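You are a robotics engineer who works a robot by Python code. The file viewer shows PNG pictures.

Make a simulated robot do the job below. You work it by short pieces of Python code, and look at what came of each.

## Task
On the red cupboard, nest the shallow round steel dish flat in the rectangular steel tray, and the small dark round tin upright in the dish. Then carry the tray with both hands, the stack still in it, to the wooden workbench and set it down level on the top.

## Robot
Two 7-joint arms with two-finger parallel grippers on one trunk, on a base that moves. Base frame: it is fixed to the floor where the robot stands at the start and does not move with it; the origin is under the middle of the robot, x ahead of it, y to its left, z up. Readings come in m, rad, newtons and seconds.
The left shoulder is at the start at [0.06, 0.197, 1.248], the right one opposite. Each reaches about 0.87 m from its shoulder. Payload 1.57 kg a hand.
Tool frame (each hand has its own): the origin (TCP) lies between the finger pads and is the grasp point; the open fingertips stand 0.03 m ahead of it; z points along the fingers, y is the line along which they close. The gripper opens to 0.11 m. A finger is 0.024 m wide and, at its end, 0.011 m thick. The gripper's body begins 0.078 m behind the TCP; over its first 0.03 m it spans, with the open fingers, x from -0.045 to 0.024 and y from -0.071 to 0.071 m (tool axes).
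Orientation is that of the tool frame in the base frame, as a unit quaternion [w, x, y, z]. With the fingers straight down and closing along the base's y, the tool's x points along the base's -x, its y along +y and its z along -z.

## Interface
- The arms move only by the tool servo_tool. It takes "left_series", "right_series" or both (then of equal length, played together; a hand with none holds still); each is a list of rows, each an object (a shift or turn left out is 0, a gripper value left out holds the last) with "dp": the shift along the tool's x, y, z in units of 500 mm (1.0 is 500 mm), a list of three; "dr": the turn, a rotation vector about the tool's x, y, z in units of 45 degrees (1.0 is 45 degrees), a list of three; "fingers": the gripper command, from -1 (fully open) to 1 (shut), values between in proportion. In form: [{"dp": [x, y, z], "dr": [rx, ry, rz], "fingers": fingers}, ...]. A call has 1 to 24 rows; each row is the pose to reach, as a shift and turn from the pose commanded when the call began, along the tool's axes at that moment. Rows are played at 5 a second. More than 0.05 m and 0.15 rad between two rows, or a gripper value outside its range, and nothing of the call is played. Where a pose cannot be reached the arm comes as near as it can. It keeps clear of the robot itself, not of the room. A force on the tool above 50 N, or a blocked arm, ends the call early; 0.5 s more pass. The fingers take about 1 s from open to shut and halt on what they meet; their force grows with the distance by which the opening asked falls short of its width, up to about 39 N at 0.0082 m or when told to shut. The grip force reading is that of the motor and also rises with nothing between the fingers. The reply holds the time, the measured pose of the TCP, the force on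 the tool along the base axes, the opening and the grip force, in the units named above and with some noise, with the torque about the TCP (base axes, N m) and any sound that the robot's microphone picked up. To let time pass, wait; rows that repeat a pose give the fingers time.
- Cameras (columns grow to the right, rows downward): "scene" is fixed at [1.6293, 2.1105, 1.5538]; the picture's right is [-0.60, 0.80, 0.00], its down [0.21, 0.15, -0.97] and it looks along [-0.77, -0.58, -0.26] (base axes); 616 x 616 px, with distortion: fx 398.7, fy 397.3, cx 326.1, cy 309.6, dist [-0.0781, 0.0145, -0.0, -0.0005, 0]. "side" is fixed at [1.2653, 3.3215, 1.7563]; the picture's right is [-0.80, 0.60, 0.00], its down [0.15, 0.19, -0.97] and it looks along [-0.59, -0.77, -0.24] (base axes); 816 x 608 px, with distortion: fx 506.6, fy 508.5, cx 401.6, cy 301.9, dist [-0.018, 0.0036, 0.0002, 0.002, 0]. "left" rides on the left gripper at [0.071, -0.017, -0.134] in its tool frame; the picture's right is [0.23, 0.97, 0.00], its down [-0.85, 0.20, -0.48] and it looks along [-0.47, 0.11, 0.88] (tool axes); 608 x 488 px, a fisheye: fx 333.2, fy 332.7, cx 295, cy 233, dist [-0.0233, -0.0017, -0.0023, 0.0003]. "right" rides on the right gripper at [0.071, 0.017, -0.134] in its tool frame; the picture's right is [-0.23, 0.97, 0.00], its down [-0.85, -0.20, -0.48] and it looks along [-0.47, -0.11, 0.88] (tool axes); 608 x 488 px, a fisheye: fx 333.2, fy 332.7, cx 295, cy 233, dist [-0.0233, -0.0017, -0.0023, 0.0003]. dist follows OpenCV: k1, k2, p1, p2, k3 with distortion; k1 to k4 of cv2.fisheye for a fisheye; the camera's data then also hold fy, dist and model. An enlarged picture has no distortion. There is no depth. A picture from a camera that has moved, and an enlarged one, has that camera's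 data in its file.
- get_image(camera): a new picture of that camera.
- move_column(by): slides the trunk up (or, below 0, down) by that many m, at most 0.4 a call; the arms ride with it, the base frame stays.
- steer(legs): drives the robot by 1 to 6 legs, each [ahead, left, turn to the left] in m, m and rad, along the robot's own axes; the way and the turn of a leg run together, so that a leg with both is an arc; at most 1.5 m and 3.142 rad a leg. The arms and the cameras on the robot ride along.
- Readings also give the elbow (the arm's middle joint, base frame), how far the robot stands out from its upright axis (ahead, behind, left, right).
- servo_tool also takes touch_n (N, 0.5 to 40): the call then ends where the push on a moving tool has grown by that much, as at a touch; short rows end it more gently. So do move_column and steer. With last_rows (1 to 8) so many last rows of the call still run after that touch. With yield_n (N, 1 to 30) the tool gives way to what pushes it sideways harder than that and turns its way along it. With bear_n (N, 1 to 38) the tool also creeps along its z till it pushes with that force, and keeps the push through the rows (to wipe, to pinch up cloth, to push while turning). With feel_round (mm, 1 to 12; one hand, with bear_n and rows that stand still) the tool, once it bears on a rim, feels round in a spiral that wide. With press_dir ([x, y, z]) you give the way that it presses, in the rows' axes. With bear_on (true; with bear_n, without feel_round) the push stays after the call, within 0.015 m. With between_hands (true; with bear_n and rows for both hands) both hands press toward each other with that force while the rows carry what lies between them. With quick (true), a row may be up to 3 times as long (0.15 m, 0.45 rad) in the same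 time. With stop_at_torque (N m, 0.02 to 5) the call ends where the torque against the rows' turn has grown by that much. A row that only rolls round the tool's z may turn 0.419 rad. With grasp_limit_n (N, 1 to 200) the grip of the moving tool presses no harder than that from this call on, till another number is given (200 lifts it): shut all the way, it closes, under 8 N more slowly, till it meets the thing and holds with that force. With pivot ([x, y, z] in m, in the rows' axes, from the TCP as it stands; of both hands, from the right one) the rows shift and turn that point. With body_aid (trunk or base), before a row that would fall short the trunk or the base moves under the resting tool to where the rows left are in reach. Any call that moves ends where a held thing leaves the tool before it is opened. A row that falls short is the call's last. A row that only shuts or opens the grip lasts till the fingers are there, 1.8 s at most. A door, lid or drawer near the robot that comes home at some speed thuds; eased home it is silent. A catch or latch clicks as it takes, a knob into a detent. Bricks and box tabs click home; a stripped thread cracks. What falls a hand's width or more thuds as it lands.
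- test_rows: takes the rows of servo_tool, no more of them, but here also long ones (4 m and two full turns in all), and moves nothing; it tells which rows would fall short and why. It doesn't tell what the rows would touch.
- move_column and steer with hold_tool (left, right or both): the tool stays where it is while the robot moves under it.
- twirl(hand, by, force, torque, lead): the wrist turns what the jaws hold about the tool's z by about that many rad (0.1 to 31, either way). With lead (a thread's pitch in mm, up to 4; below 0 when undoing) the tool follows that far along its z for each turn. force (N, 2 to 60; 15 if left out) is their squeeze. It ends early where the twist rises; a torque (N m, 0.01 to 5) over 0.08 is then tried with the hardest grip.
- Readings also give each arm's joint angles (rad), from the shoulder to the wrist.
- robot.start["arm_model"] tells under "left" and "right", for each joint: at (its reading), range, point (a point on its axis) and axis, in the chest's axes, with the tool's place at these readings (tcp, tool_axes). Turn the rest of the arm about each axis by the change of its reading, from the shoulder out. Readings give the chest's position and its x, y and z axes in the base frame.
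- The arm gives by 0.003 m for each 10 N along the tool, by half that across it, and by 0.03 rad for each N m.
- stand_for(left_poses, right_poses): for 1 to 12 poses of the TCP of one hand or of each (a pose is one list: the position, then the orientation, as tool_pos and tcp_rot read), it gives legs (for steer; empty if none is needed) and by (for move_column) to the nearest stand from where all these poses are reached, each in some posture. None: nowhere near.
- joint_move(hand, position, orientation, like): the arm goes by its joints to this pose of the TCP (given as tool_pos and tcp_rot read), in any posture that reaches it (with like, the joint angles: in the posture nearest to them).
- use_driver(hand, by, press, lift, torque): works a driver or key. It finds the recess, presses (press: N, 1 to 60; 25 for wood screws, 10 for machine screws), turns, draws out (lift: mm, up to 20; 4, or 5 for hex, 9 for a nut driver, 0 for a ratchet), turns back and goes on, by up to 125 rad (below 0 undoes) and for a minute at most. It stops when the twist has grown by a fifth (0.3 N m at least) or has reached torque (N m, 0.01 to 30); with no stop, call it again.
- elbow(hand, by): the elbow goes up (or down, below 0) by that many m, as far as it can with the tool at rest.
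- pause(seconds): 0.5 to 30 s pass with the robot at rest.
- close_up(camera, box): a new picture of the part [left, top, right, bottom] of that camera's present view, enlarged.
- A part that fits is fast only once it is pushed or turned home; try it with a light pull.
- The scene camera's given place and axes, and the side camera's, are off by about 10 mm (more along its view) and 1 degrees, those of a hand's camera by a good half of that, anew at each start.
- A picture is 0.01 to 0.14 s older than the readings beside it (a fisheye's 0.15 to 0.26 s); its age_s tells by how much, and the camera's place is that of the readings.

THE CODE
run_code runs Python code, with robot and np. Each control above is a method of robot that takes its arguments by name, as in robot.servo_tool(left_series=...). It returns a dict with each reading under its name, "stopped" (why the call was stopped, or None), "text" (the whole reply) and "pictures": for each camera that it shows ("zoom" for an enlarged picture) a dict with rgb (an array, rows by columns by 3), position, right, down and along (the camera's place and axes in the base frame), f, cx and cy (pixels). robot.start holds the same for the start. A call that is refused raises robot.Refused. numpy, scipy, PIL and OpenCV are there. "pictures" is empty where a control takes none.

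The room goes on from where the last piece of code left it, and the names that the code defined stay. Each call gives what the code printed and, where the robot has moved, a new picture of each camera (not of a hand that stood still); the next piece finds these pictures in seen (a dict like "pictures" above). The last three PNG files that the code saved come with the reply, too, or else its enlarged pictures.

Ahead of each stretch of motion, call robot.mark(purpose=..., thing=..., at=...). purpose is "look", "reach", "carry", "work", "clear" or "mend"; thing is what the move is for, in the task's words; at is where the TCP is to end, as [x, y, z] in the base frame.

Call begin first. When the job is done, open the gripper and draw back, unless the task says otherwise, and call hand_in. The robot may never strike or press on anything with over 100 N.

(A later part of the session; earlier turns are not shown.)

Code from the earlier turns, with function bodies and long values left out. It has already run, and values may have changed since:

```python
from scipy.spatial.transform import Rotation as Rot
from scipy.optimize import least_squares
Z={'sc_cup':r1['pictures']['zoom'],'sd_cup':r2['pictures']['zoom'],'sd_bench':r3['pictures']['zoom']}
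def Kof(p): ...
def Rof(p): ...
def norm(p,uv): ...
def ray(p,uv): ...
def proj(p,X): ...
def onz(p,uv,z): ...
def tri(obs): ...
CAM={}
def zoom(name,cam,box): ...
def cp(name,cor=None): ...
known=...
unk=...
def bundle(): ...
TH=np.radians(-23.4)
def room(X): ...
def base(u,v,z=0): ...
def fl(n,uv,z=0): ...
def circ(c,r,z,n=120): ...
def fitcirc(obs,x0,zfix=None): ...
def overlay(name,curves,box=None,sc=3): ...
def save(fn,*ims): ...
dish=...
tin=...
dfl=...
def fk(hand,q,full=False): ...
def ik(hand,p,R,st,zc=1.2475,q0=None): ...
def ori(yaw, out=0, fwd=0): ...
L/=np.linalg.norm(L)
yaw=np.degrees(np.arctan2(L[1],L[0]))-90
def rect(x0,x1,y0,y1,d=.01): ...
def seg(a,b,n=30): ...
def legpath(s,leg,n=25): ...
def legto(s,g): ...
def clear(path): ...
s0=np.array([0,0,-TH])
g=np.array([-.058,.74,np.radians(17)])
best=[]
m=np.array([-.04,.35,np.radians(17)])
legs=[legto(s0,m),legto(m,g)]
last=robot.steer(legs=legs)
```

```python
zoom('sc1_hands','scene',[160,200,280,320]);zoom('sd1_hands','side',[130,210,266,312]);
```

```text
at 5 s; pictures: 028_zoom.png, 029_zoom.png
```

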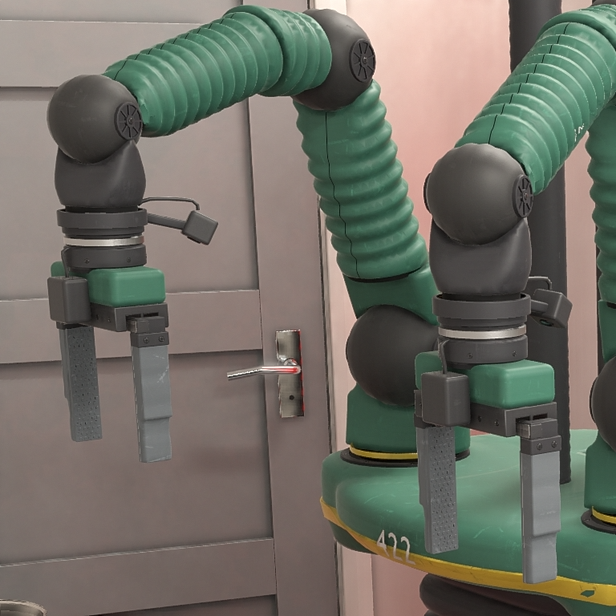

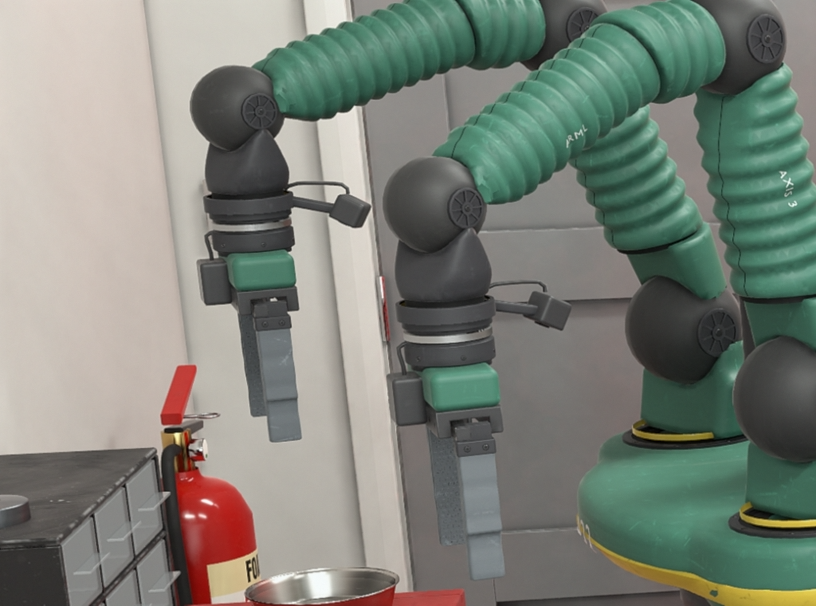

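```python
def pose(r,h): 
    q=r[h+'_tcp_rot'];return np.array(r[h+'_tool_pos']),Rot.from_quat([*q[1:],q[0]]).as_matrix()
pr,Rr=pose(last,'right');pl,Rl=pose(last,'left')
known=known[:6]+[(pr+Rr@[0,-.0605,.03],[('sc1_hands',(87,439))]),(pr+Rr@[0,.0605,.03],[('sc1_hands',(156,460)),('sd1_hands',(286,440))]),
(pl+Rl@[0,-.0605,.03],[('sc1_hands',(441,550)),('sd1_hands',(455,543))]),(pl+Rl@[0,.0605,.03],[('sc1_hands',(540,580)),('sd1_hands',(487,577))]),
(pr+Rr@[0,0,-.243],[('sc1_hands',(92,118)),('sd1_hands',(235,108))]),(pl+Rl@[0,0,-.243],[('sc1_hands',(477,193)),('sd1_hands',(434,203))])]
unk['trayA']+=[('r1_tray',(364,101)),('l1_tray',(213,249))]
unk['trayB']+=[('r1_tray',(557,305)),('l1_tray',(358,433))]
unk['trayC']+=[('r1_tray',(232,551)),('l1_tray',(105,506))]
unk['cupNL']+=[('l1_tray',(429,172))]
unk['spot']=[('l1_tray',(249,154)),('r_tin',(537,165))]
unk['dishc']=[('r_dish',(224,381)),('r1_tin',(117,226))]
unk['cabFR']=[('r_dish',(29,573)),('l_cup',(156,484)),('r1_tin',(118,391))]
unk['trayCin']=[('r1_tray',(237,519)),('l1_tray',(137,485))]
PT=bundle()
dish,e=fitcirc({'r_dish':[(260,261),(112,400),(368,370),(215,509),(150,314),(335,288),(140,476),(350,431),(200,274)],
 'l_cup':[(178,402),(240,348),(300,367),(338,402),(200,455),(235,484),(195,364)],
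 'r1_tin':[(10,128),(186,275),(130,327),(100,158),(50,303),(165,220)],
 'sc_cup':[(340,236),(497,220),(420,208),(420,248)],'sd_cup':[(504,272),(662,257),(585,245),(585,282)]},dish);print('dish',dish,e)
tin,e=fitcirc({'r_tin':[(249,290),(205,251),(143,277),(221,335),(170,258),(238,264)],'r1_tin':[(368,337),(412,298),(497,370),(450,410),(470,321),(395,388)],'sc_cup':[(301,297),(421,282),(361,273),(361,306)],'sd_cup':[(388,326),(506,314),(447,306),(447,335)]},tin);print('tin',tin,e)
dfl,e=fitcirc({'r_dish':[(327,360),(290,287),(245,276),(124,385),(200,475),(150,452),(312,415)],'l_cup':[(215,395),(228,365),(255,353),(235,442),(262,463)],'r1_tin':[(21,180),(60,255),(150,301),(35,149)]},dfl);print('floor',dfl,e)
A,B,C,D=[PT['tray'+k] for k in 'ABCD'];print([np.linalg.norm(a-b) for a,b in((A,B),(B,C),(C,D),(D,A))],(A+B+C+D)/4)
def trayc(c,yaw,w,l,z,n=30):
    a=np.radians(yaw);ex=np.array([np.cos(a),np.sin(a),0]);ey=np.array([-np.sin(a),np.cos(a),0]);c=np.r_[c[:2],z]
    P=[c+ex*w/2*i+ey*l/2*j for i,j in((-1,1),(1,1),(1,-1),(-1,-1),(-1,1))]
    return np.vstack([np.linspace(P[i],P[i+1],n) for i in range(4)])
TC=(A+B+C+D)/4
cv=[trayc(TC,yaw,.146,.248,TC[2])]
save('a.png',overlay('r1_tray',cv,sc=2));save('b.png',overlay('l1_tray',cv,sc=2),overlay('sc_cup',cv,sc=2))
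```

```text
known sc_hands [-0.  -0.8]
known sd_hands [-0.4  0.1]
known sc_hands [ 0.6 -1. ]
known sd_hands [ 0.5 -0.1]
known sc_hands [-0.2  0.7]
known sd_hands [-0.5  0.4]
known sc_hands [-0.8  0.9]
known sd_hands [-0.5  1.1]
known sc_hands [ 0.5 -1.4]
known sd_hands [ 2.3 -0.5]
known sc_hands [-1.3 -0.8]
known sd_hands [0.9 0.4]
known sc1_hands [-1.6 -0.2]
known sc1_hands [-1.6 -0.2]
known sd1_hands [-1.2 -0.3]
known sc1_hands [0.7 0.6]
known sd1_hands [2.1 0.2]
known sc1_hands [-0.2  0.8]
known sd1_hands [0.2 0.7]
known sc1_hands [ 0.  -0.4]
known sd1_hands [ 0.7 -1.1]
known sc1_hands [-0.3  0.1]
known sd1_hands [-0.3  0.5]
cupNR [0.3837 0.0353 0.8978] [array([0.2, 0.7]), array([-0.4,  0.3]), array([ 0.3, -0.6]), array([-1. ,  0.6])]
cupNL [0.682  0.7202 0.8975] [array([0.5, 0.9]), array([-1.8, -1. ]), array([ 0.2, -0.8])]
cupFL [1.0913 0.5393 0.8986] [array([-0. ,  1.4]), array([ 0.2, -1.8])]
0cupFL [1.0892 0.5288 0.002 ] [array([-0.9,  0. ]), array([1.2, 0.4])]
0cupNL [0.6898 0.7075 0.0003] [array([ 0. , -0.7]), array([-0.2,  0.8])]
trayA [0.7401 0.5906 0.9307] [array([ 1.4, -1.9]), array([0.2, 0.7]), array([-0.6, -0.9]), array([0.2, 0.7]), array([-0. ,  0.6])]
trayB [0.8733 0.6477 0.9307] [array([-1.5, -1. ]), array([-0.7, -0.4]), array([ 0.7, -2.1]), array([-0.5,  0.5]), array([ 1.8, -2. ])]
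trayC [0.9708 0.4232 0.9316] [array([1. , 0.5]), array([0.3, 0.6]), array([-0.4,  0.8]), array([0. , 0.6])]
trayD [0.8378 0.3645 0.9308] [array([-0. , -0.3]), array([-0. ,  0.3])]
bin1 [0.6485 0.9445 0.4963] [array([ 0.2, -0.3]), array([0.9, 0.4]), array([-1.5,  1.9])]
bin2 [0.3669 1.0721 0.4961] [array([-0.2,  0.3]), array([ 0.4, -0.3]), array([-0.1,  0.2])]
bin3 [0.4821 1.3452 0.4917] [array([ 0.5, -0.4]), array([-1.1,  0.3]), array([ 0.3, -0.9])]
bin4 [0.7706 1.2267 0.4966] [array([-1. , -0.4]), array([1.7, 0.9]), array([0.2, 1.9])]
weld1 [0.2521 1.7109 0.9156] [array([ 0., -2.]), array([-0.2,  2.6])]
weld2 [-0.0477  1.85    0.9143] [array([-0.,  0.]), array([ 0., -0.])]
weld3 [0.0529 1.2439 0.9221] [array([-0. , -0.1]), array([-0. ,  0.1])]
0wf1 [ 0.2469  1.7103 -0.0022] [array([ 0.7, -0.6]), array([-0.8,  0.2])]
0wf2 [-0.0368  1.834  -0.0014] [array([ 0.4, -0.4]), array([-0.4,  0.1])]
bolt1 [-0.6716  2.1271  0.846 ] [array([-0. ,  0.4]), array([ 0.1, -0.7])]
bolt2 [-1.5752  2.001   0.8438] [array([0. , 0.4]), array([ 0. , -0.3])]
bolt3 [-1.3134  1.8892  0.8456] [array([0. , 0.4]), array([ 0. , -0.4])]
benchL [-3.0429  0.8666  0.8847] [array([-0. , -0.4]), array([0. , 0.3])]
switch [-2.7026  2.0815  0.9145] [array([0. , 0.1]), array([-0. , -0.1])]
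ceil [-3.7539  0.8023  2.9812] [array([0.2, 1.1]), array([-0.2, -0.7])]
door [ 0.234  -0.9784  2.0406] [array([-0.2, -0.7]), array([0.3, 0.7])]
plate [-0.0779  0.1203  0.2787] [array([ 0. , -0.2]), array([-0. ,  0.2])]
hub1 [0.1036 0.2115 0.2434] [array([ 0. , -0.2]), array([-0. ,  0.2])]
hub2 [-0.0918  0.2056  0.242 ] [array([-0. ,  1.4]), array([ 0.2, -1.2])]
nozzle [0.8518 0.2017 1.1541] [array([0. , 0.4]), array([-0. , -0.5])]
spot [0.6828 0.608  0.9009] [array([ 0.1, -0.5]), array([0. , 0.6])]
dishc [0.541  0.0915 0.9108] [array([-0. ,  0.4]), array([ 0. , -0.6])]
cabFR [ 0.6576 -0.057   0.8986] [array([ 0. , -0.2]), array([-1.1,  1.1]), array([ 0.5, -1.1])]
trayCin [0.9677 0.4243 0.9062] [array([0.1, 0.2]), array([-0. , -0.3])]
scene [ 0.0066 -0.0063 -0.0145 -0.001  -0.005   0.0022]
right [-0.0037  0.0048 -0.0036  0.0002  0.0016  0.0073]
left [-0.003  -0.0067  0.0051 -0.0021 -0.0013 -0.0024]
side [-0.009  -0.0033  0.0054 -0.0057  0.0023 -0.0049]
dish [0.5405 0.0918 0.075  0.9418] [-0.8  0.9 -0.1  0.2 -1.2 -0.6 -0.   0.3  0.5  0.1  1.4  0.6  0.6 -0.9 -1.6  0.  -1.9  1.1  1.2 -0.4  1.3  0.5 -1.7  0.9  1.5  0.6 -1.4  0.9  2.  -0.1]
tin [0.713  0.3007 0.0498 0.9605] [-0.3  0.  -0.6  0.4  1.3 -2.8 -1.   0.3  1.2  0.4  0.1 -0.5 -0.9  0.9  1.6  0.2  0.1  1.5  1.7  0.5]
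floor [0.5406 0.0916 0.0636 0.912 ] [-0.6  1.1 -1.4 -0.3  0.6 -0.4  0.3  0.2  0.7  0.5 -0.9 -1.8 -0.   0.6  1.2 -0. ]
[np.float64(0.14493056388783937), np.float64(0.24482407959197203), np.float64(0.14540184164246456), np.float64(0.24632600297512472)] [0.8555 0.5065 0.931 ]
at 5 s; pictures: a.png, b.png
```

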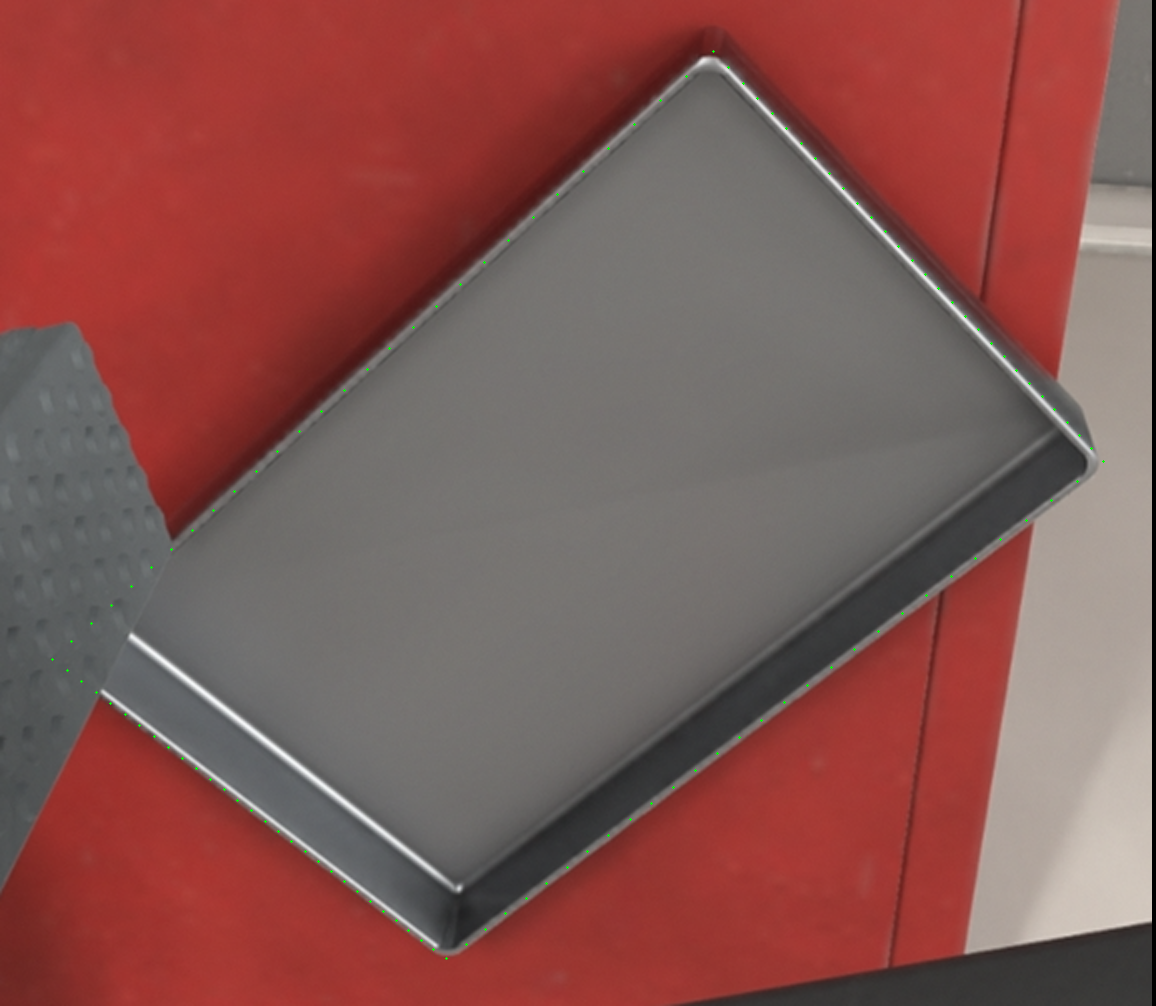

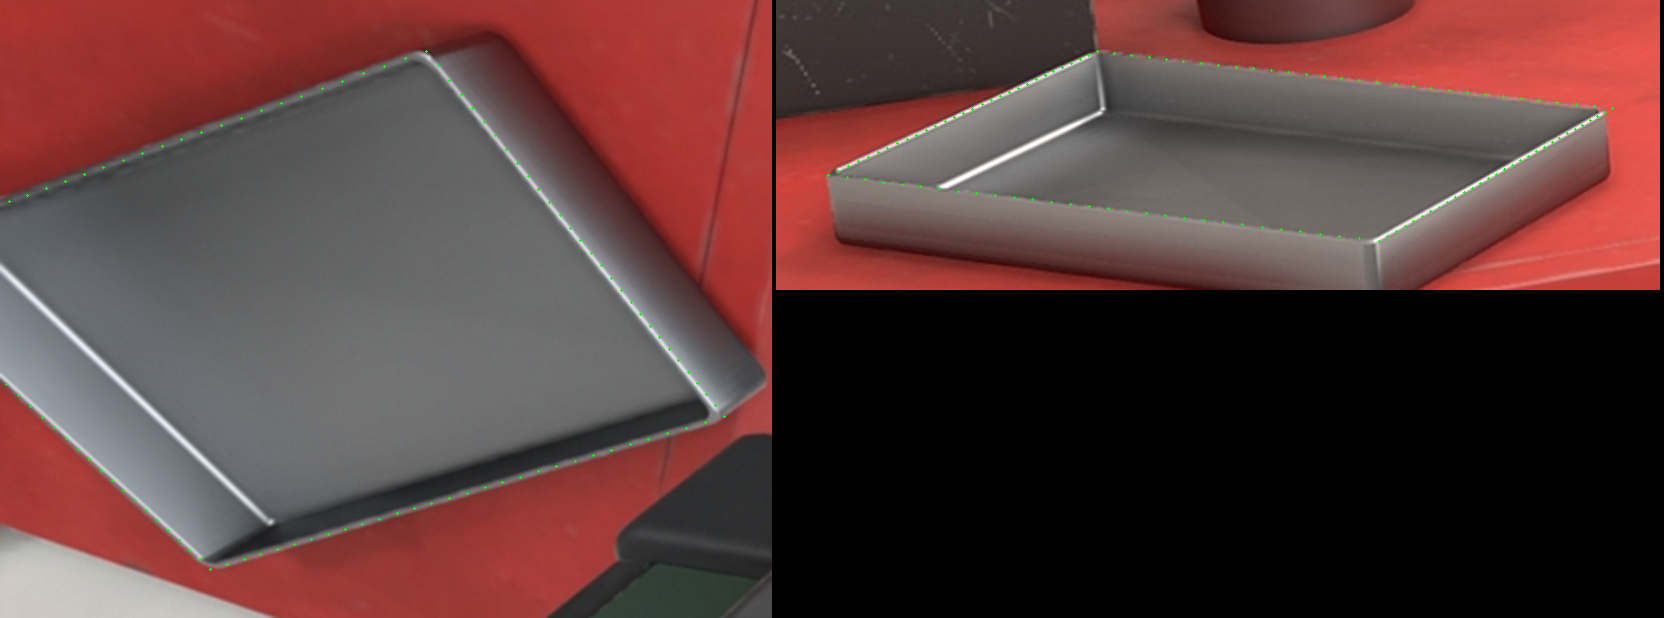

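```python
from scipy.spatial.transform import Slerp
from math import comb
eL=(A+B)/2;eR=(C+D)/2;L=eL-eR;L[2]=0;L/=np.linalg.norm(L);yaw=np.degrees(np.arctan2(L[1],L[0]))-90;W=np.array([L[1],-L[0],0]);EZ=np.array([0,0,1.]);print(yaw)
def fing(w): return float(np.clip(1-w/.055,-1,1))
def bez(P,n,ease=True):
    P=np.array(P,float);k=len(P)-1;t=np.linspace(0,1,400)
    c=sum(comb(k,i)*(t**i*(1-t)**(k-i))[:,None]*P[i] for i in range(k+1))
    s=np.r_[0,np.cumsum(np.linalg.norm(np.diff(c,axis=0),axis=1))];s=s/s[-1] if s[-1]>1e-9 else t
    tt=np.linspace(0,1,1001);v=np.minimum(1,np.minimum(tt,1-tt)/.25+.1) if ease else np.ones_like(tt);cs=np.r_[0,np.cumsum((v[1:]+v[:-1])/2)];cs/=cs[-1]
    f=np.interp(np.arange(1,n+1)/n,tt,cs)
    return np.stack([np.interp(f,s,c[:,i]) for i in range(3)],1),f
def torows(p0,Ra,ps,Rs,fs=None):
    rows=[]
    for i,(p,R) in enumerate(zip(ps,Rs)):
        r={'dp':[float(x) for x in Ra.T@(p-p0)/.5],'dr':[float(x) for x in Rot.from_matrix(Ra.T@R).as_rotvec()/(np.pi/4)]}
        if fs is not None: r['fingers']=float(fs[i])
        rows.append(r)
    return rows
def plan(hand,ctrl,R1,n,w=None,rot_span=(0,1),start=None):
    p0,Ra=start or pose(last,hand);ps,f=bez([p0]+list(ctrl),n)
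    fr=np.clip((f-rot_span[0])/(rot_span[1]-rot_span[0]),0,1)
    Rs=Slerp([0,1],Rot.from_matrix([Ra,R1]))(fr).as_matrix()
    fs=None if w is None else [fing(last[hand+'_grip_width']+(w-last[hand+'_grip_width'])*min(1,(i+1)/(.6*n))) for i in range(n)]
    return torows(p0,Ra,ps,Rs,fs),ps
def show(r,hs=('left','right')):
    print('stopped:',r['stopped'],'clock',r['clock'],'base',r['robot x, y, heading'],'chest',r['chest position'])
    for h in hs: print(h,*[f"{k}={r[h+'_'+k]}" for k in('tool_pos','tcp_rot','contact_force','torque','grip_width','gripper_force','joint angles','elbow')])
    ex={k:v for k,v in r.items() if k not in robot.start}
    if ex: print(ex)
def lst(p): return [round(float(x),4) for x in p]
Rd=ori(yaw,22);pd=np.r_[dish[:2],.9478]+.0767*L;pd0=pd-.06*Rd[:,2]
rows,ps=plan('right',[pd-.22*Rd[:,2],pd0],Rd,17,w=.036,rot_span=(0,.9));print(room(ps))
print(robot.test_rows(right_series=rows)['text'])
```

```text
23.421841278603708
[[0.3794 0.8328 1.2481]
 [0.378  0.8148 1.2439]
 [0.3758 0.7874 1.2373]
 [0.3731 0.7509 1.2279]
 [0.3704 0.7114 1.217 ]
 [0.3681 0.6722 1.2052]
 [0.3661 0.6332 1.1924]
 [0.3646 0.5946 1.1785]
 [0.3637 0.5566 1.1631]
 [0.3635 0.5193 1.146 ]
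 [0.3642 0.483  1.1267]
 [0.3661 0.4485 1.1047]
 [0.3697 0.4166 1.0791]
 [0.3749 0.3914 1.0515]
 [0.3804 0.3765 1.0282]
 [0.3849 0.3693 1.0116]
 [0.3873 0.3668 1.0034]]
every row is in reach
at 5 s; pictures: scene, side
```

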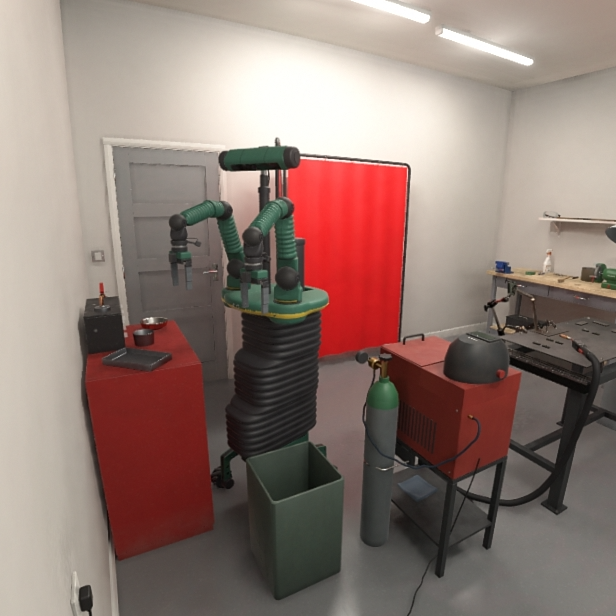

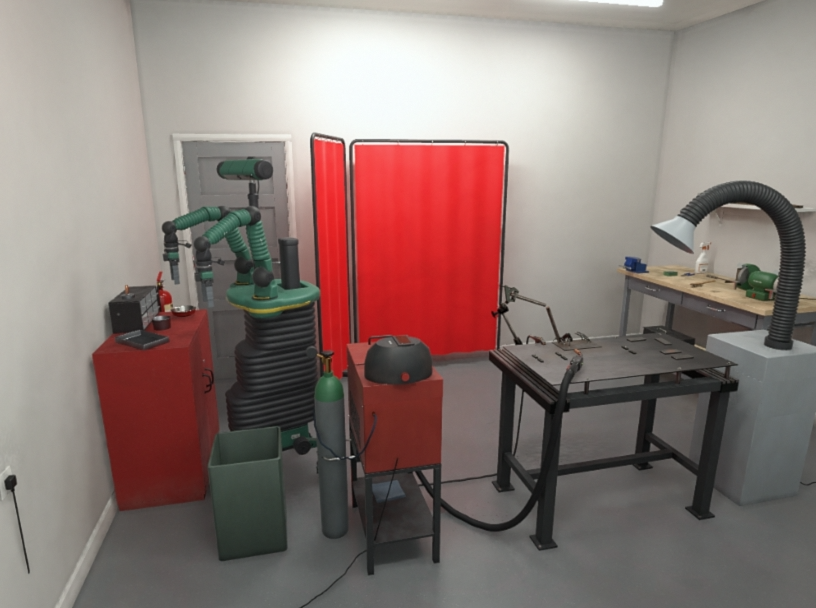

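```python
robot.mark(purpose='reach',thing='shallow round steel dish',at=lst(pd))
last=robot.servo_tool(right_series=rows);show(last,['right']);print(pd0)
zoom('r2','right',[120,60,440,380]);zoom('sc2','scene',[100,270,210,380])
p,R=pose(last,'right');print(np.degrees(Rot.from_matrix(R@Rd.T).as_rotvec()))
cs=[circ(dish[:2],dish[2],dish[3],90),circ(dish[:2],dfl[2],dfl[3],90)]
save('a.png',overlay('r2',cs,box=[0,0,608,608],sc=2));save('b.png',Z['sc2']['rgb'])
```

```text
stopped: None clock 9.4 base [0.2444, 0.7104, -0.109] chest [0.2436, 0.71, 1.2477]
right tool_pos=[0.4983, 0.1822, 1.0051] tcp_rot=[0.039, -0.199, 0.961, -0.186] contact_force=[-0.1, 0.1, -0.2] torque=[0.01, 0.0, -0.01] grip_width=0.0371 gripper_force=0.0 joint angles=[0.621, 0.463, -0.216, 2.353, -0.11, -0.038, -1.206] elbow=[0.3976, 0.3907, 1.5112]
{"right joints allow a turn about the tool's z of": [5.934, -3.142]}
[0.5011 0.1828 1.0034]
[ 0.0954 -0.0168 -0.013 ]
at 9 s; pictures: scene, right, left, side, a.png, b.png
```

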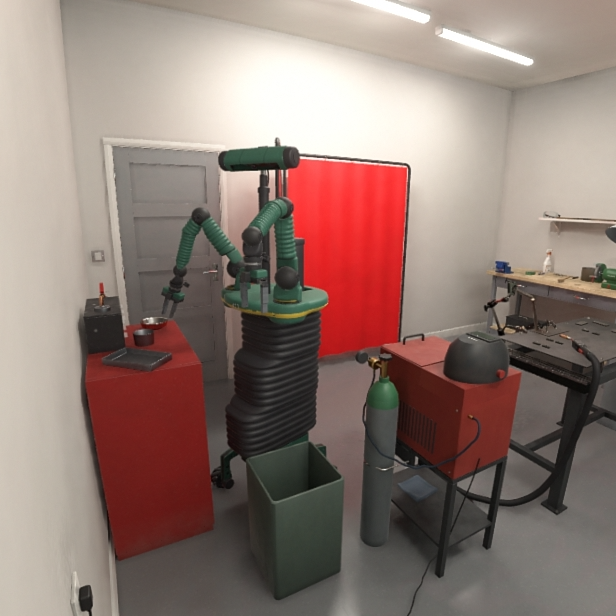

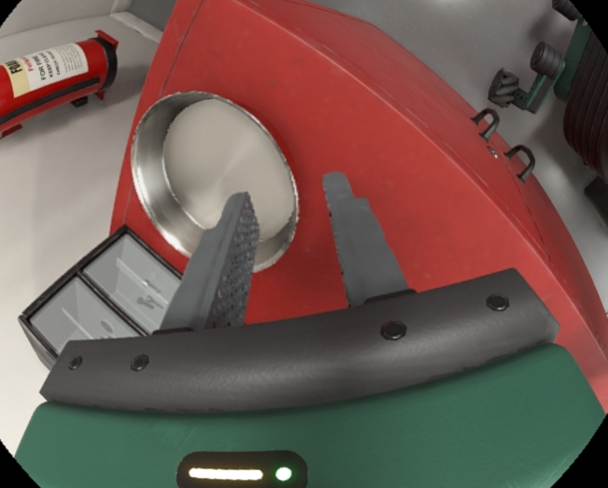

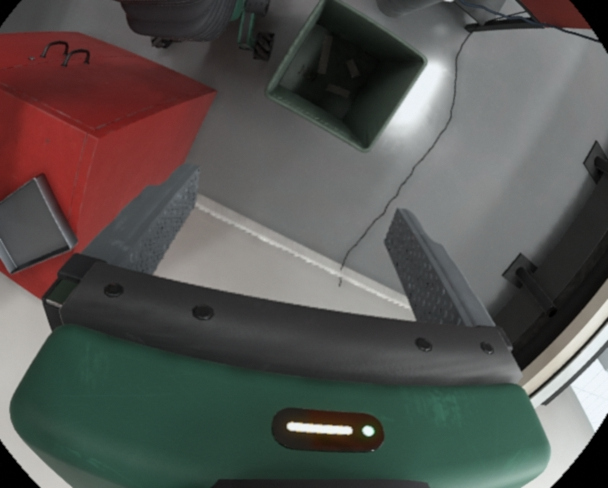

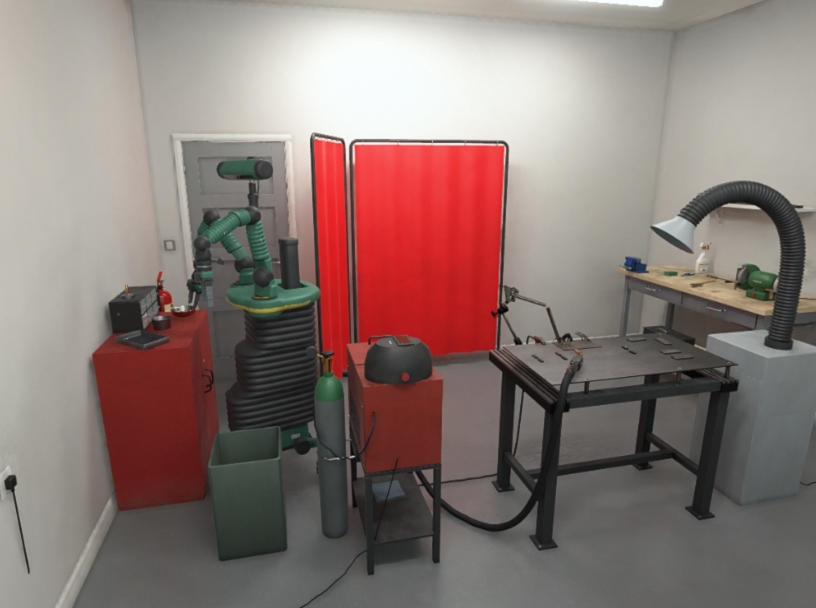

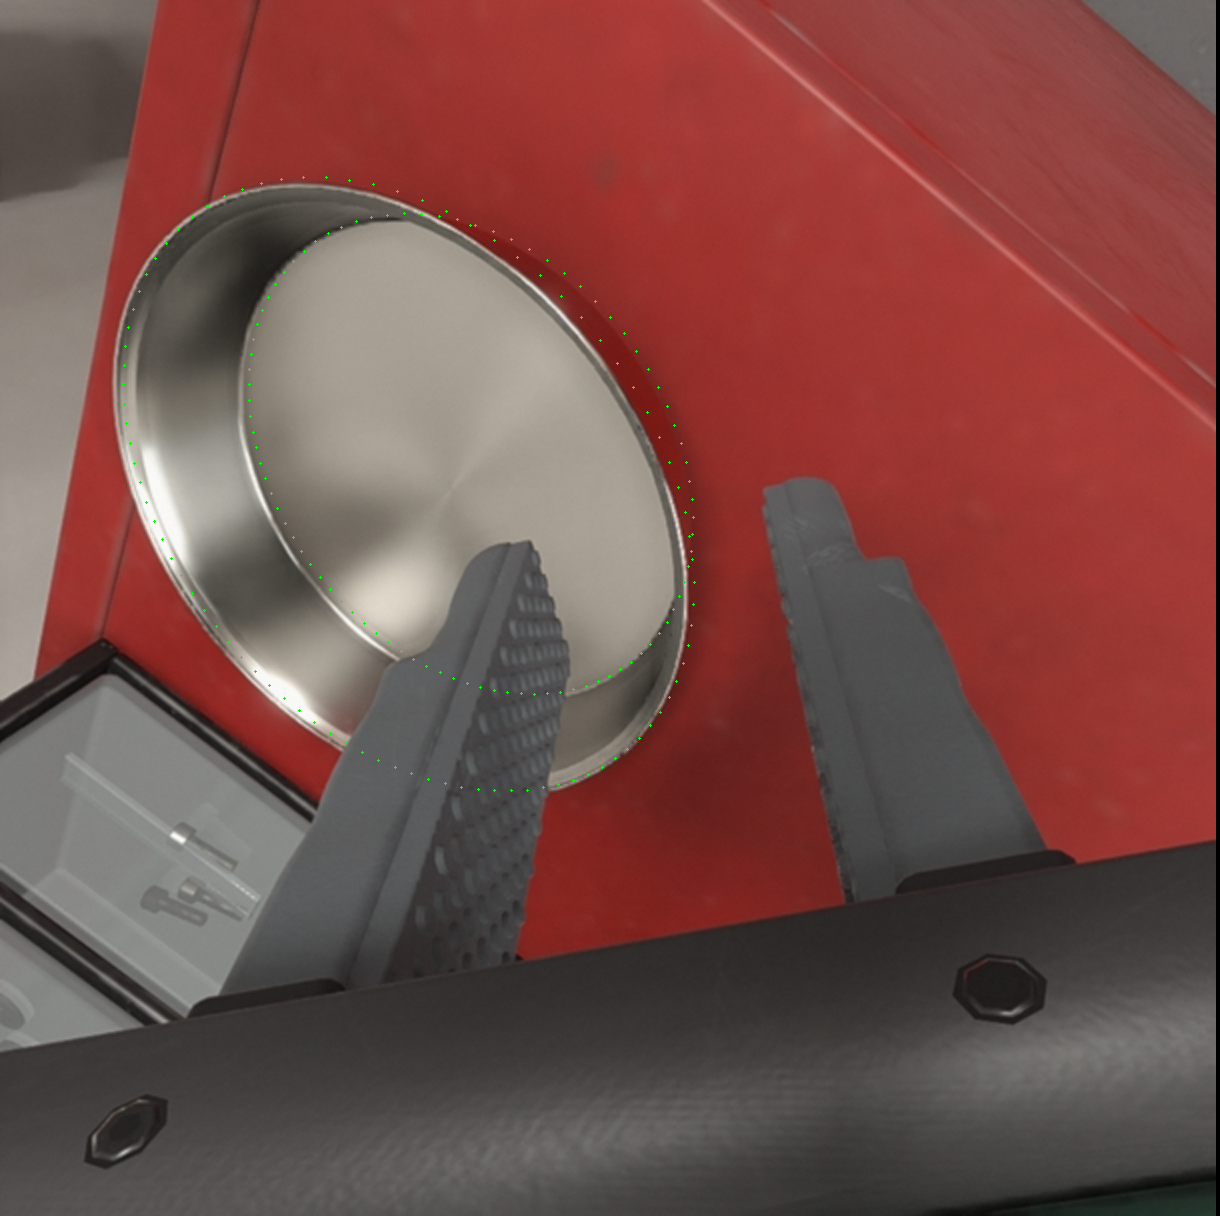

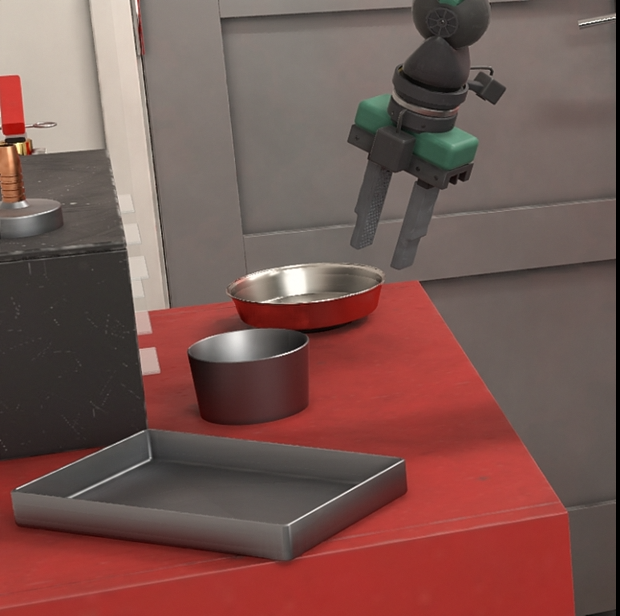

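```python
p,R=pose(last,'right');w=last['right_grip_width']
print(proj(cp('r2'),[p+R@[.012,w/2,.03],p+R@[.012,-w/2,.03],p+R@[-.012,-w/2,.03]]))
print(proj(cp('sc2'),[p+R@[0,w/2+.0055,.03],p+R@[0,-w/2-.0055,.03]]))
print('cam in tool',R.T@(Z['r2']['position']-p),R.T@(seen['right']['position']-p))
for i in range(4):
    r=robot.get_image(camera='right');print([k for k in r if k!='pictures'],r['pictures']['right']['position'])
o2={'r2':[(x/2,y/2) for x,y in[(300,183),(113,390),(689,600),(560,791),(160,250),(450,224),(600,355),(180,590),(330,742),(650,732)]]}
d2,e=fitcirc(o2,dish,zfix=dish[3]);print(d2,e)
print(onz(cp('r2'),[(226,243.5)],.911))
```

```text
[[387.257  241.9255]
 [275.3674 266.3974]
 [294.7439 329.4027]]
[[401.7581 265.4537]
 [361.2688 244.9085]]
cam in tool [ 0.072   0.0159 -0.1323] [ 0.072   0.0159 -0.1323]
['stopped', 'text', 'taken'] [0.4066 0.2124 1.1218]
['stopped', 'text', 'taken'] [0.4066 0.2124 1.1218]
['stopped', 'text', 'taken'] [0.4066 0.2124 1.1218]
['stopped', 'text', 'taken'] [0.4066 0.2124 1.1218]
[0.5433 0.0903 0.0762 0.9418] [ 0.3  1.3 -0.4 -0.1 -0.9  0.  -0.1 -0.2 -0.7  0.7 -0. ]
[[0.5429 0.0895 0.911 ]]
at 9 s; pictures: none, as the robot has not moved
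```

```python
CAMT={'right':np.array([.071,.017,-.134]),'left':np.array([.071,-.017,-.134])}
def cur(h):
    p,R=pose(last,h);c=robot.get_image(camera=h)['pictures'][h]['position']
    return (p+c-R@CAMT[h])/2,R
known+=[(cur('right')[0]+R@[.012,w/2,.0295],[('r2',(382,245))]),(cur('right')[0]+R@[.012,-w/2,.0295],[('r2',(267,270.5))])]
pd=np.r_[.5415,.0912,.9478]+.0767*L
rows,ps=plan('right',[pd],Rd,5,start=cur('right'))
rows+=[dict(rows[-1],fingers=1.0)]
last=robot.servo_tool(right_series=rows);show(last,['right']);print(pd,cur('right')[0])
zoom('r3','right',[60,60,400,400]);zoom('sc3','scene',[100,270,210,380])
save('a.png',overlay('r3',cs,box=[0,0,608,608],sc=2));save('b.png',overlay('sc3',cs[:1],box=[150,150,450,400],sc=3))
```

```text
stopped: None clock 12.3 base [0.2444, 0.7104, -0.109] chest [0.2452, 0.7097, 1.2469]
right tool_pos=[0.5116, 0.1595, 0.9484] tcp_rot=[0.039, -0.199, 0.962, -0.182] contact_force=[-0.7, 0.3, 0.7] torque=[0.26, 0.12, -0.02] grip_width=0.0022 gripper_force=39.3 joint angles=[0.668, 0.684, -0.175, 2.225, -0.119, -0.124, -1.183] elbow=[0.4365, 0.3455, 1.466]
{"right joints allow a turn about the tool's z of": [6.283, -3.665]}
[0.511  0.1616 0.9478] [0.5111 0.1589 0.9481]
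at 12 s; pictures: scene, right, side, a.png, b.png
```

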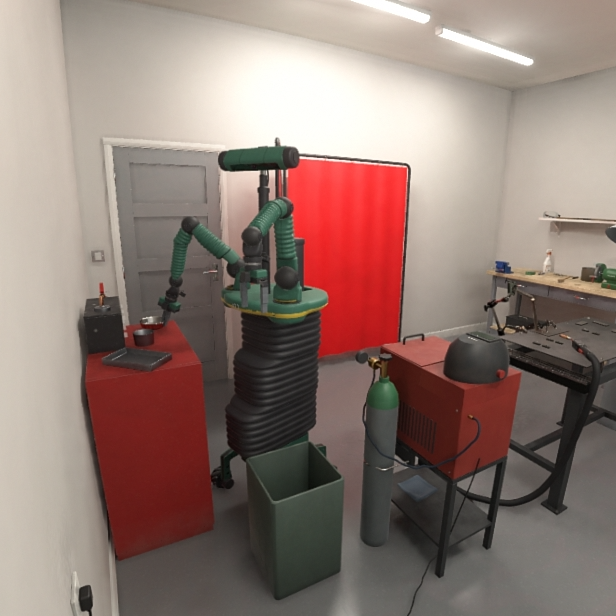

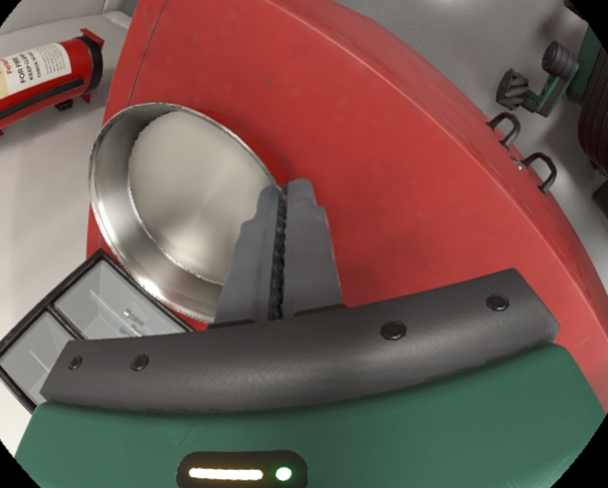

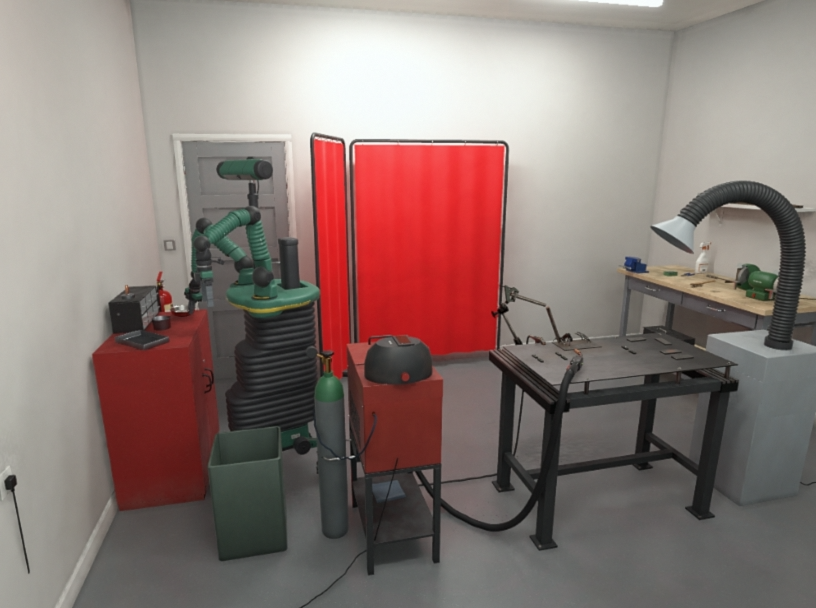

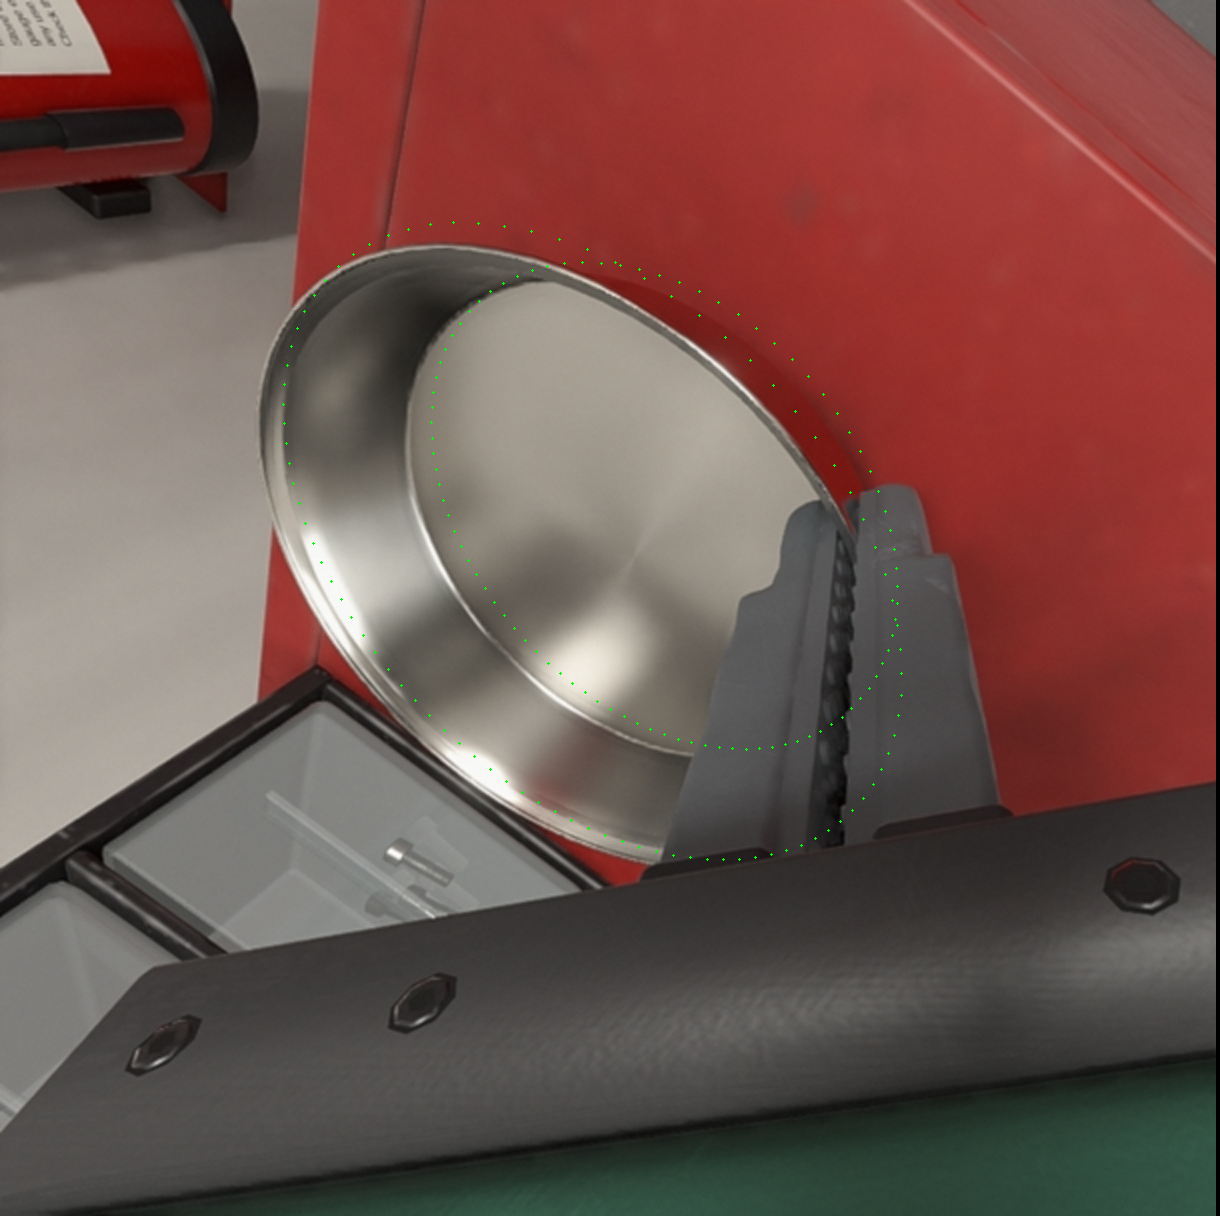

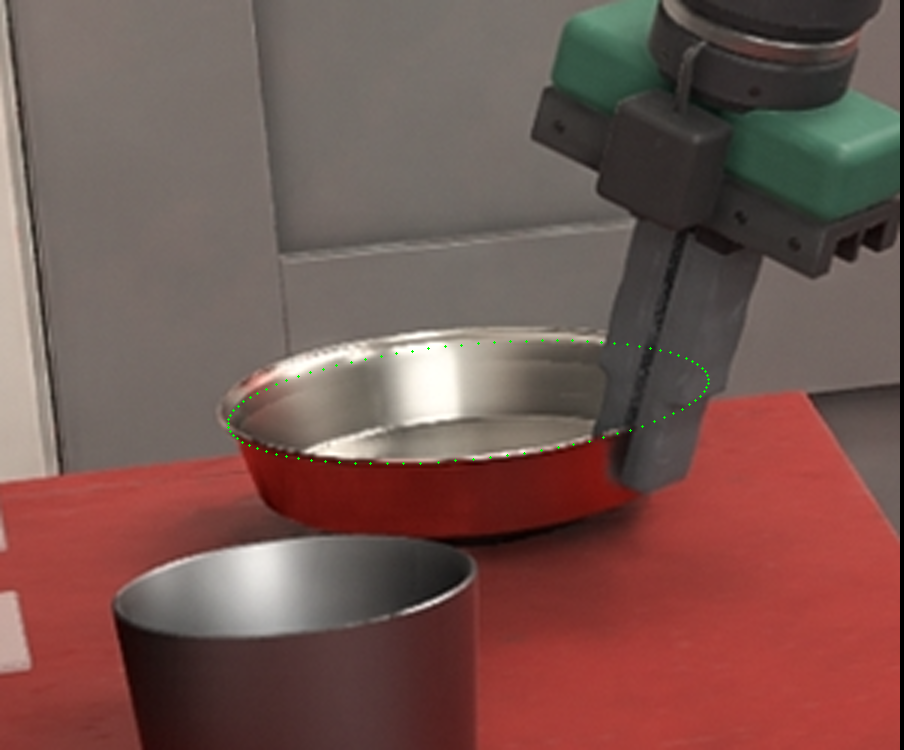

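```python
def circ3(x,r,dz=0,n=721):
    a=np.linspace(0,2*np.pi,n);return x[:3]+np.c_[r*np.cos(a),r*np.sin(a),np.full(n,dz)]@Rot.from_rotvec([x[3],x[4],0]).as_matrix().T
def cres(P,cv,pts):
    q=proj(P,cv);r=[]
    for uv in pts:
        d=np.linalg.norm(q[:-1]-uv,axis=1);i=d.argmin();t=q[i+1]-q[i-1 if i else -2];t/=np.linalg.norm(t)
        e=uv-q[i]; r.append(t[0]*e[1]-t[1]*e[0])
    return r
def fit3(obs,x0):
    P={o[0]:cp(o[0]) for o in obs}
    f=lambda x:np.concatenate([cres(P[n],circ3(x-1,r,dz),pts) for n,r,dz,pts in obs])
    s=least_squares(f,np.array(x0)+1,diff_step=1e-5);return s.x-1,s.fun.round(1)
unk['dishc'].append(('r2',(226,243.5)));unk['cabFR']+=[('r2',(52,320)),('r3',(159,332.5))]
unk['spot2']=[('r_dish',(256,237)),('r2',(302,87)),('r3',(401,102.5))]
import io,contextlib
with contextlib.redirect_stdout(io.StringIO()) as f: PT=bundle()
print('\n'.join(l for l in f.getvalue().split('\n') if l.split(' ')[0] in('right','left','scene','side','dishc','cabFR','spot','spot2','trayA','trayB','trayC','trayD') or 'known r2' in l))
h2=lambda P:[(x/2,y/2) for x,y in P]
x,e=fit3([('r3',.0752,0,h2([(440,243),(259,420),(310,293),(600,284),(750,390),(820,478),(300,590),(400,728),(550,832),(650,862)])),
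 ('r3',.0636,-.030,h2([(408,430),(440,333),(520,283),(440,565),(550,695),(680,755)])),
 ('sc3',.0752,0,[(150+a/3,150+b/3) for a,b in[(218,412),(500,326),(330,345),(400,463),(560,447)]])],[.543,.088,.944,0,0]);print(x,np.degrees(x[3:]),e)
p,R=cur('right');nd=Rot.from_rotvec([x[3],x[4],0]).apply(EZ);dish_t=R.T@(x[:3]-p);dish_n=R.T@nd;print(dish_t,dish_n,np.degrees(np.arctan2(dish_n[1],-dish_n[2])))
A,B,C,D=[PT['tray'+k] for k in 'ABCD'];TC=(A+B+C+D)/4;print(TC)
Rp=ori(yaw,20.3);off=Rp@dish_t
ctrl=[base(.45,.30,.942+.16),base(.44,.53,.942+.13),base(.46,.80,.942+.14),np.r_[TC[:2],.942+.13],np.r_[TC[:2],.942+.052]]
rows,ps=plan('right',[c-off for c in ctrl],Rp,24,start=(p,R));cen=room(ps+off)
for c in cen: print(c,'tin gap',round(np.hypot(*(c[:2]-room(np.r_[tin[:2],0])[:2]))-.125,3),round(c[2]-.042-.9605,3),'cab',round(np.hypot(max(.595-c[0],0),max(c[1]-.608,0))-.075,3))
print(robot.test_rows(right_series=rows)['text'])
```

```text
known r2 [-1.6 -0.5]
known r2 [ 2.6 -1.8]
trayA [0.7398 0.5911 0.9302] [array([ 1.8, -1.6]), array([0.4, 1. ]), array([-0.2, -0.7]), array([-0.3,  1.2]), array([0.3, 0.5])]
trayB [0.8732 0.6484 0.9303] [array([-1.3, -0.7]), array([-0.6, -0.2]), array([ 1.1, -1.7]), array([-0.9,  0.7]), array([ 2.2, -2. ])]
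trayC [0.9709 0.4233 0.9313] [array([0.7, 0.3]), array([0. , 0.4]), array([-0.3,  0.3]), array([-0. ,  0.6])]
trayD [0.8377 0.3647 0.9304] [array([-0. , -0.3]), array([-0. ,  0.3])]
spot [0.6826 0.6083 0.9003] [array([ 0.1, -0.6]), array([0. , 0.8])]
dishc [0.54   0.0918 0.9126] [array([-0.2,  0.8]), array([-0.5, -0.2]), array([ 0.7, -0.2])]
cabFR [ 0.6562 -0.0564  0.901 ] [array([-0.1,  0.1]), array([-3.2,  1.4]), array([ 0.1, -1.1]), array([ 1., -2.]), array([0.1, 1.6])]
spot2 [0.4606 0.1195 0.901 ] [array([-0.2, -0.7]), array([ 0.5, -1.8]), array([-0.5,  5.6])]
scene [ 0.007  -0.0058 -0.015  -0.0014 -0.0044  0.001 ]
right [-0.0056  0.0023 -0.004   0.002   0.0002  0.0061]
left [-0.0038 -0.0068  0.005  -0.0012 -0.0019 -0.0025]
side [-0.0088 -0.003   0.0047 -0.0057  0.0024 -0.0067]
[ 0.5424  0.0909  0.9441 -0.0479 -0.0132] [-2.7459 -0.759 ] [ 0.3 -1.2 -0.6 -0.6  0.2 -0.3 -0.1  0.9  0.2 -1.  -0.5  0.8  1.2 -0.1  0.4  0.9 -0.4  0.6  0.5  0.7 -0.2]
[-0.0017 -0.0682  0.0311] [-0.0095 -0.3195 -0.9475] -18.6355798700377
[0.8554 0.5069 0.9306]
[0.4612 0.2991 0.9487] tin gap 0.145 -0.054 cab 0.059
[0.4603 0.3003 0.9604] tin gap 0.144 -0.042 cab 0.06
[0.4589 0.3044 0.9772] tin gap 0.141 -0.025 cab 0.061
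[0.457  0.3145 0.9977] tin gap 0.132 -0.005 cab 0.063
[0.4551 0.3337 1.0186] tin gap 0.114 0.016 cab 0.065
[0.4536 0.3617 1.0362] tin gap 0.089 0.034 cab 0.066
[0.453  0.3929 1.0485] tin gap 0.06 0.046 cab 0.067
[0.4533 0.4254 1.0571] tin gap 0.032 0.055 cab 0.067
[0.4546 0.4585 1.0631] tin gap 0.004 0.061 cab 0.065
[0.4568 0.4917 1.0674] tin gap -0.022 0.065 cab 0.063
[0.4599 0.5251 1.0703] tin gap -0.043 0.068 cab 0.06
[0.464  0.5584 1.0722] tin gap -0.054 0.07 cab 0.056
[0.4693 0.5916 1.0732] tin gap -0.052 0.071 cab 0.051
[0.4758 0.6246 1.0733] tin gap -0.037 0.071 cab 0.045
[0.484  0.6572 1.0726] tin gap -0.015 0.07 cab 0.046
[0.4939 0.6892 1.0709] tin gap 0.011 0.068 cab 0.055
[0.5062 0.7203 1.0679] tin gap 0.039 0.065 cab 0.068
[0.5215 0.7499 1.0629] tin gap 0.066 0.06 cab 0.085
[0.5401 0.776  1.0546] tin gap 0.092 0.052 cab 0.102
[0.5588 0.7936 1.0424] tin gap 0.111 0.04 cab 0.114
[0.5733 0.802  1.0269] tin gap 0.121 0.024 cab 0.12
[0.581  0.8045 1.0116] tin gap 0.125 0.009 cab 0.122
[0.5834 0.8049 1.0002] tin gap 0.125 -0.002 cab 0.122
[0.5838 0.8049 0.994 ] tin gap 0.126 -0.009 cab 0.122
every row is in reach
at 12 s; pictures: scene, side
```

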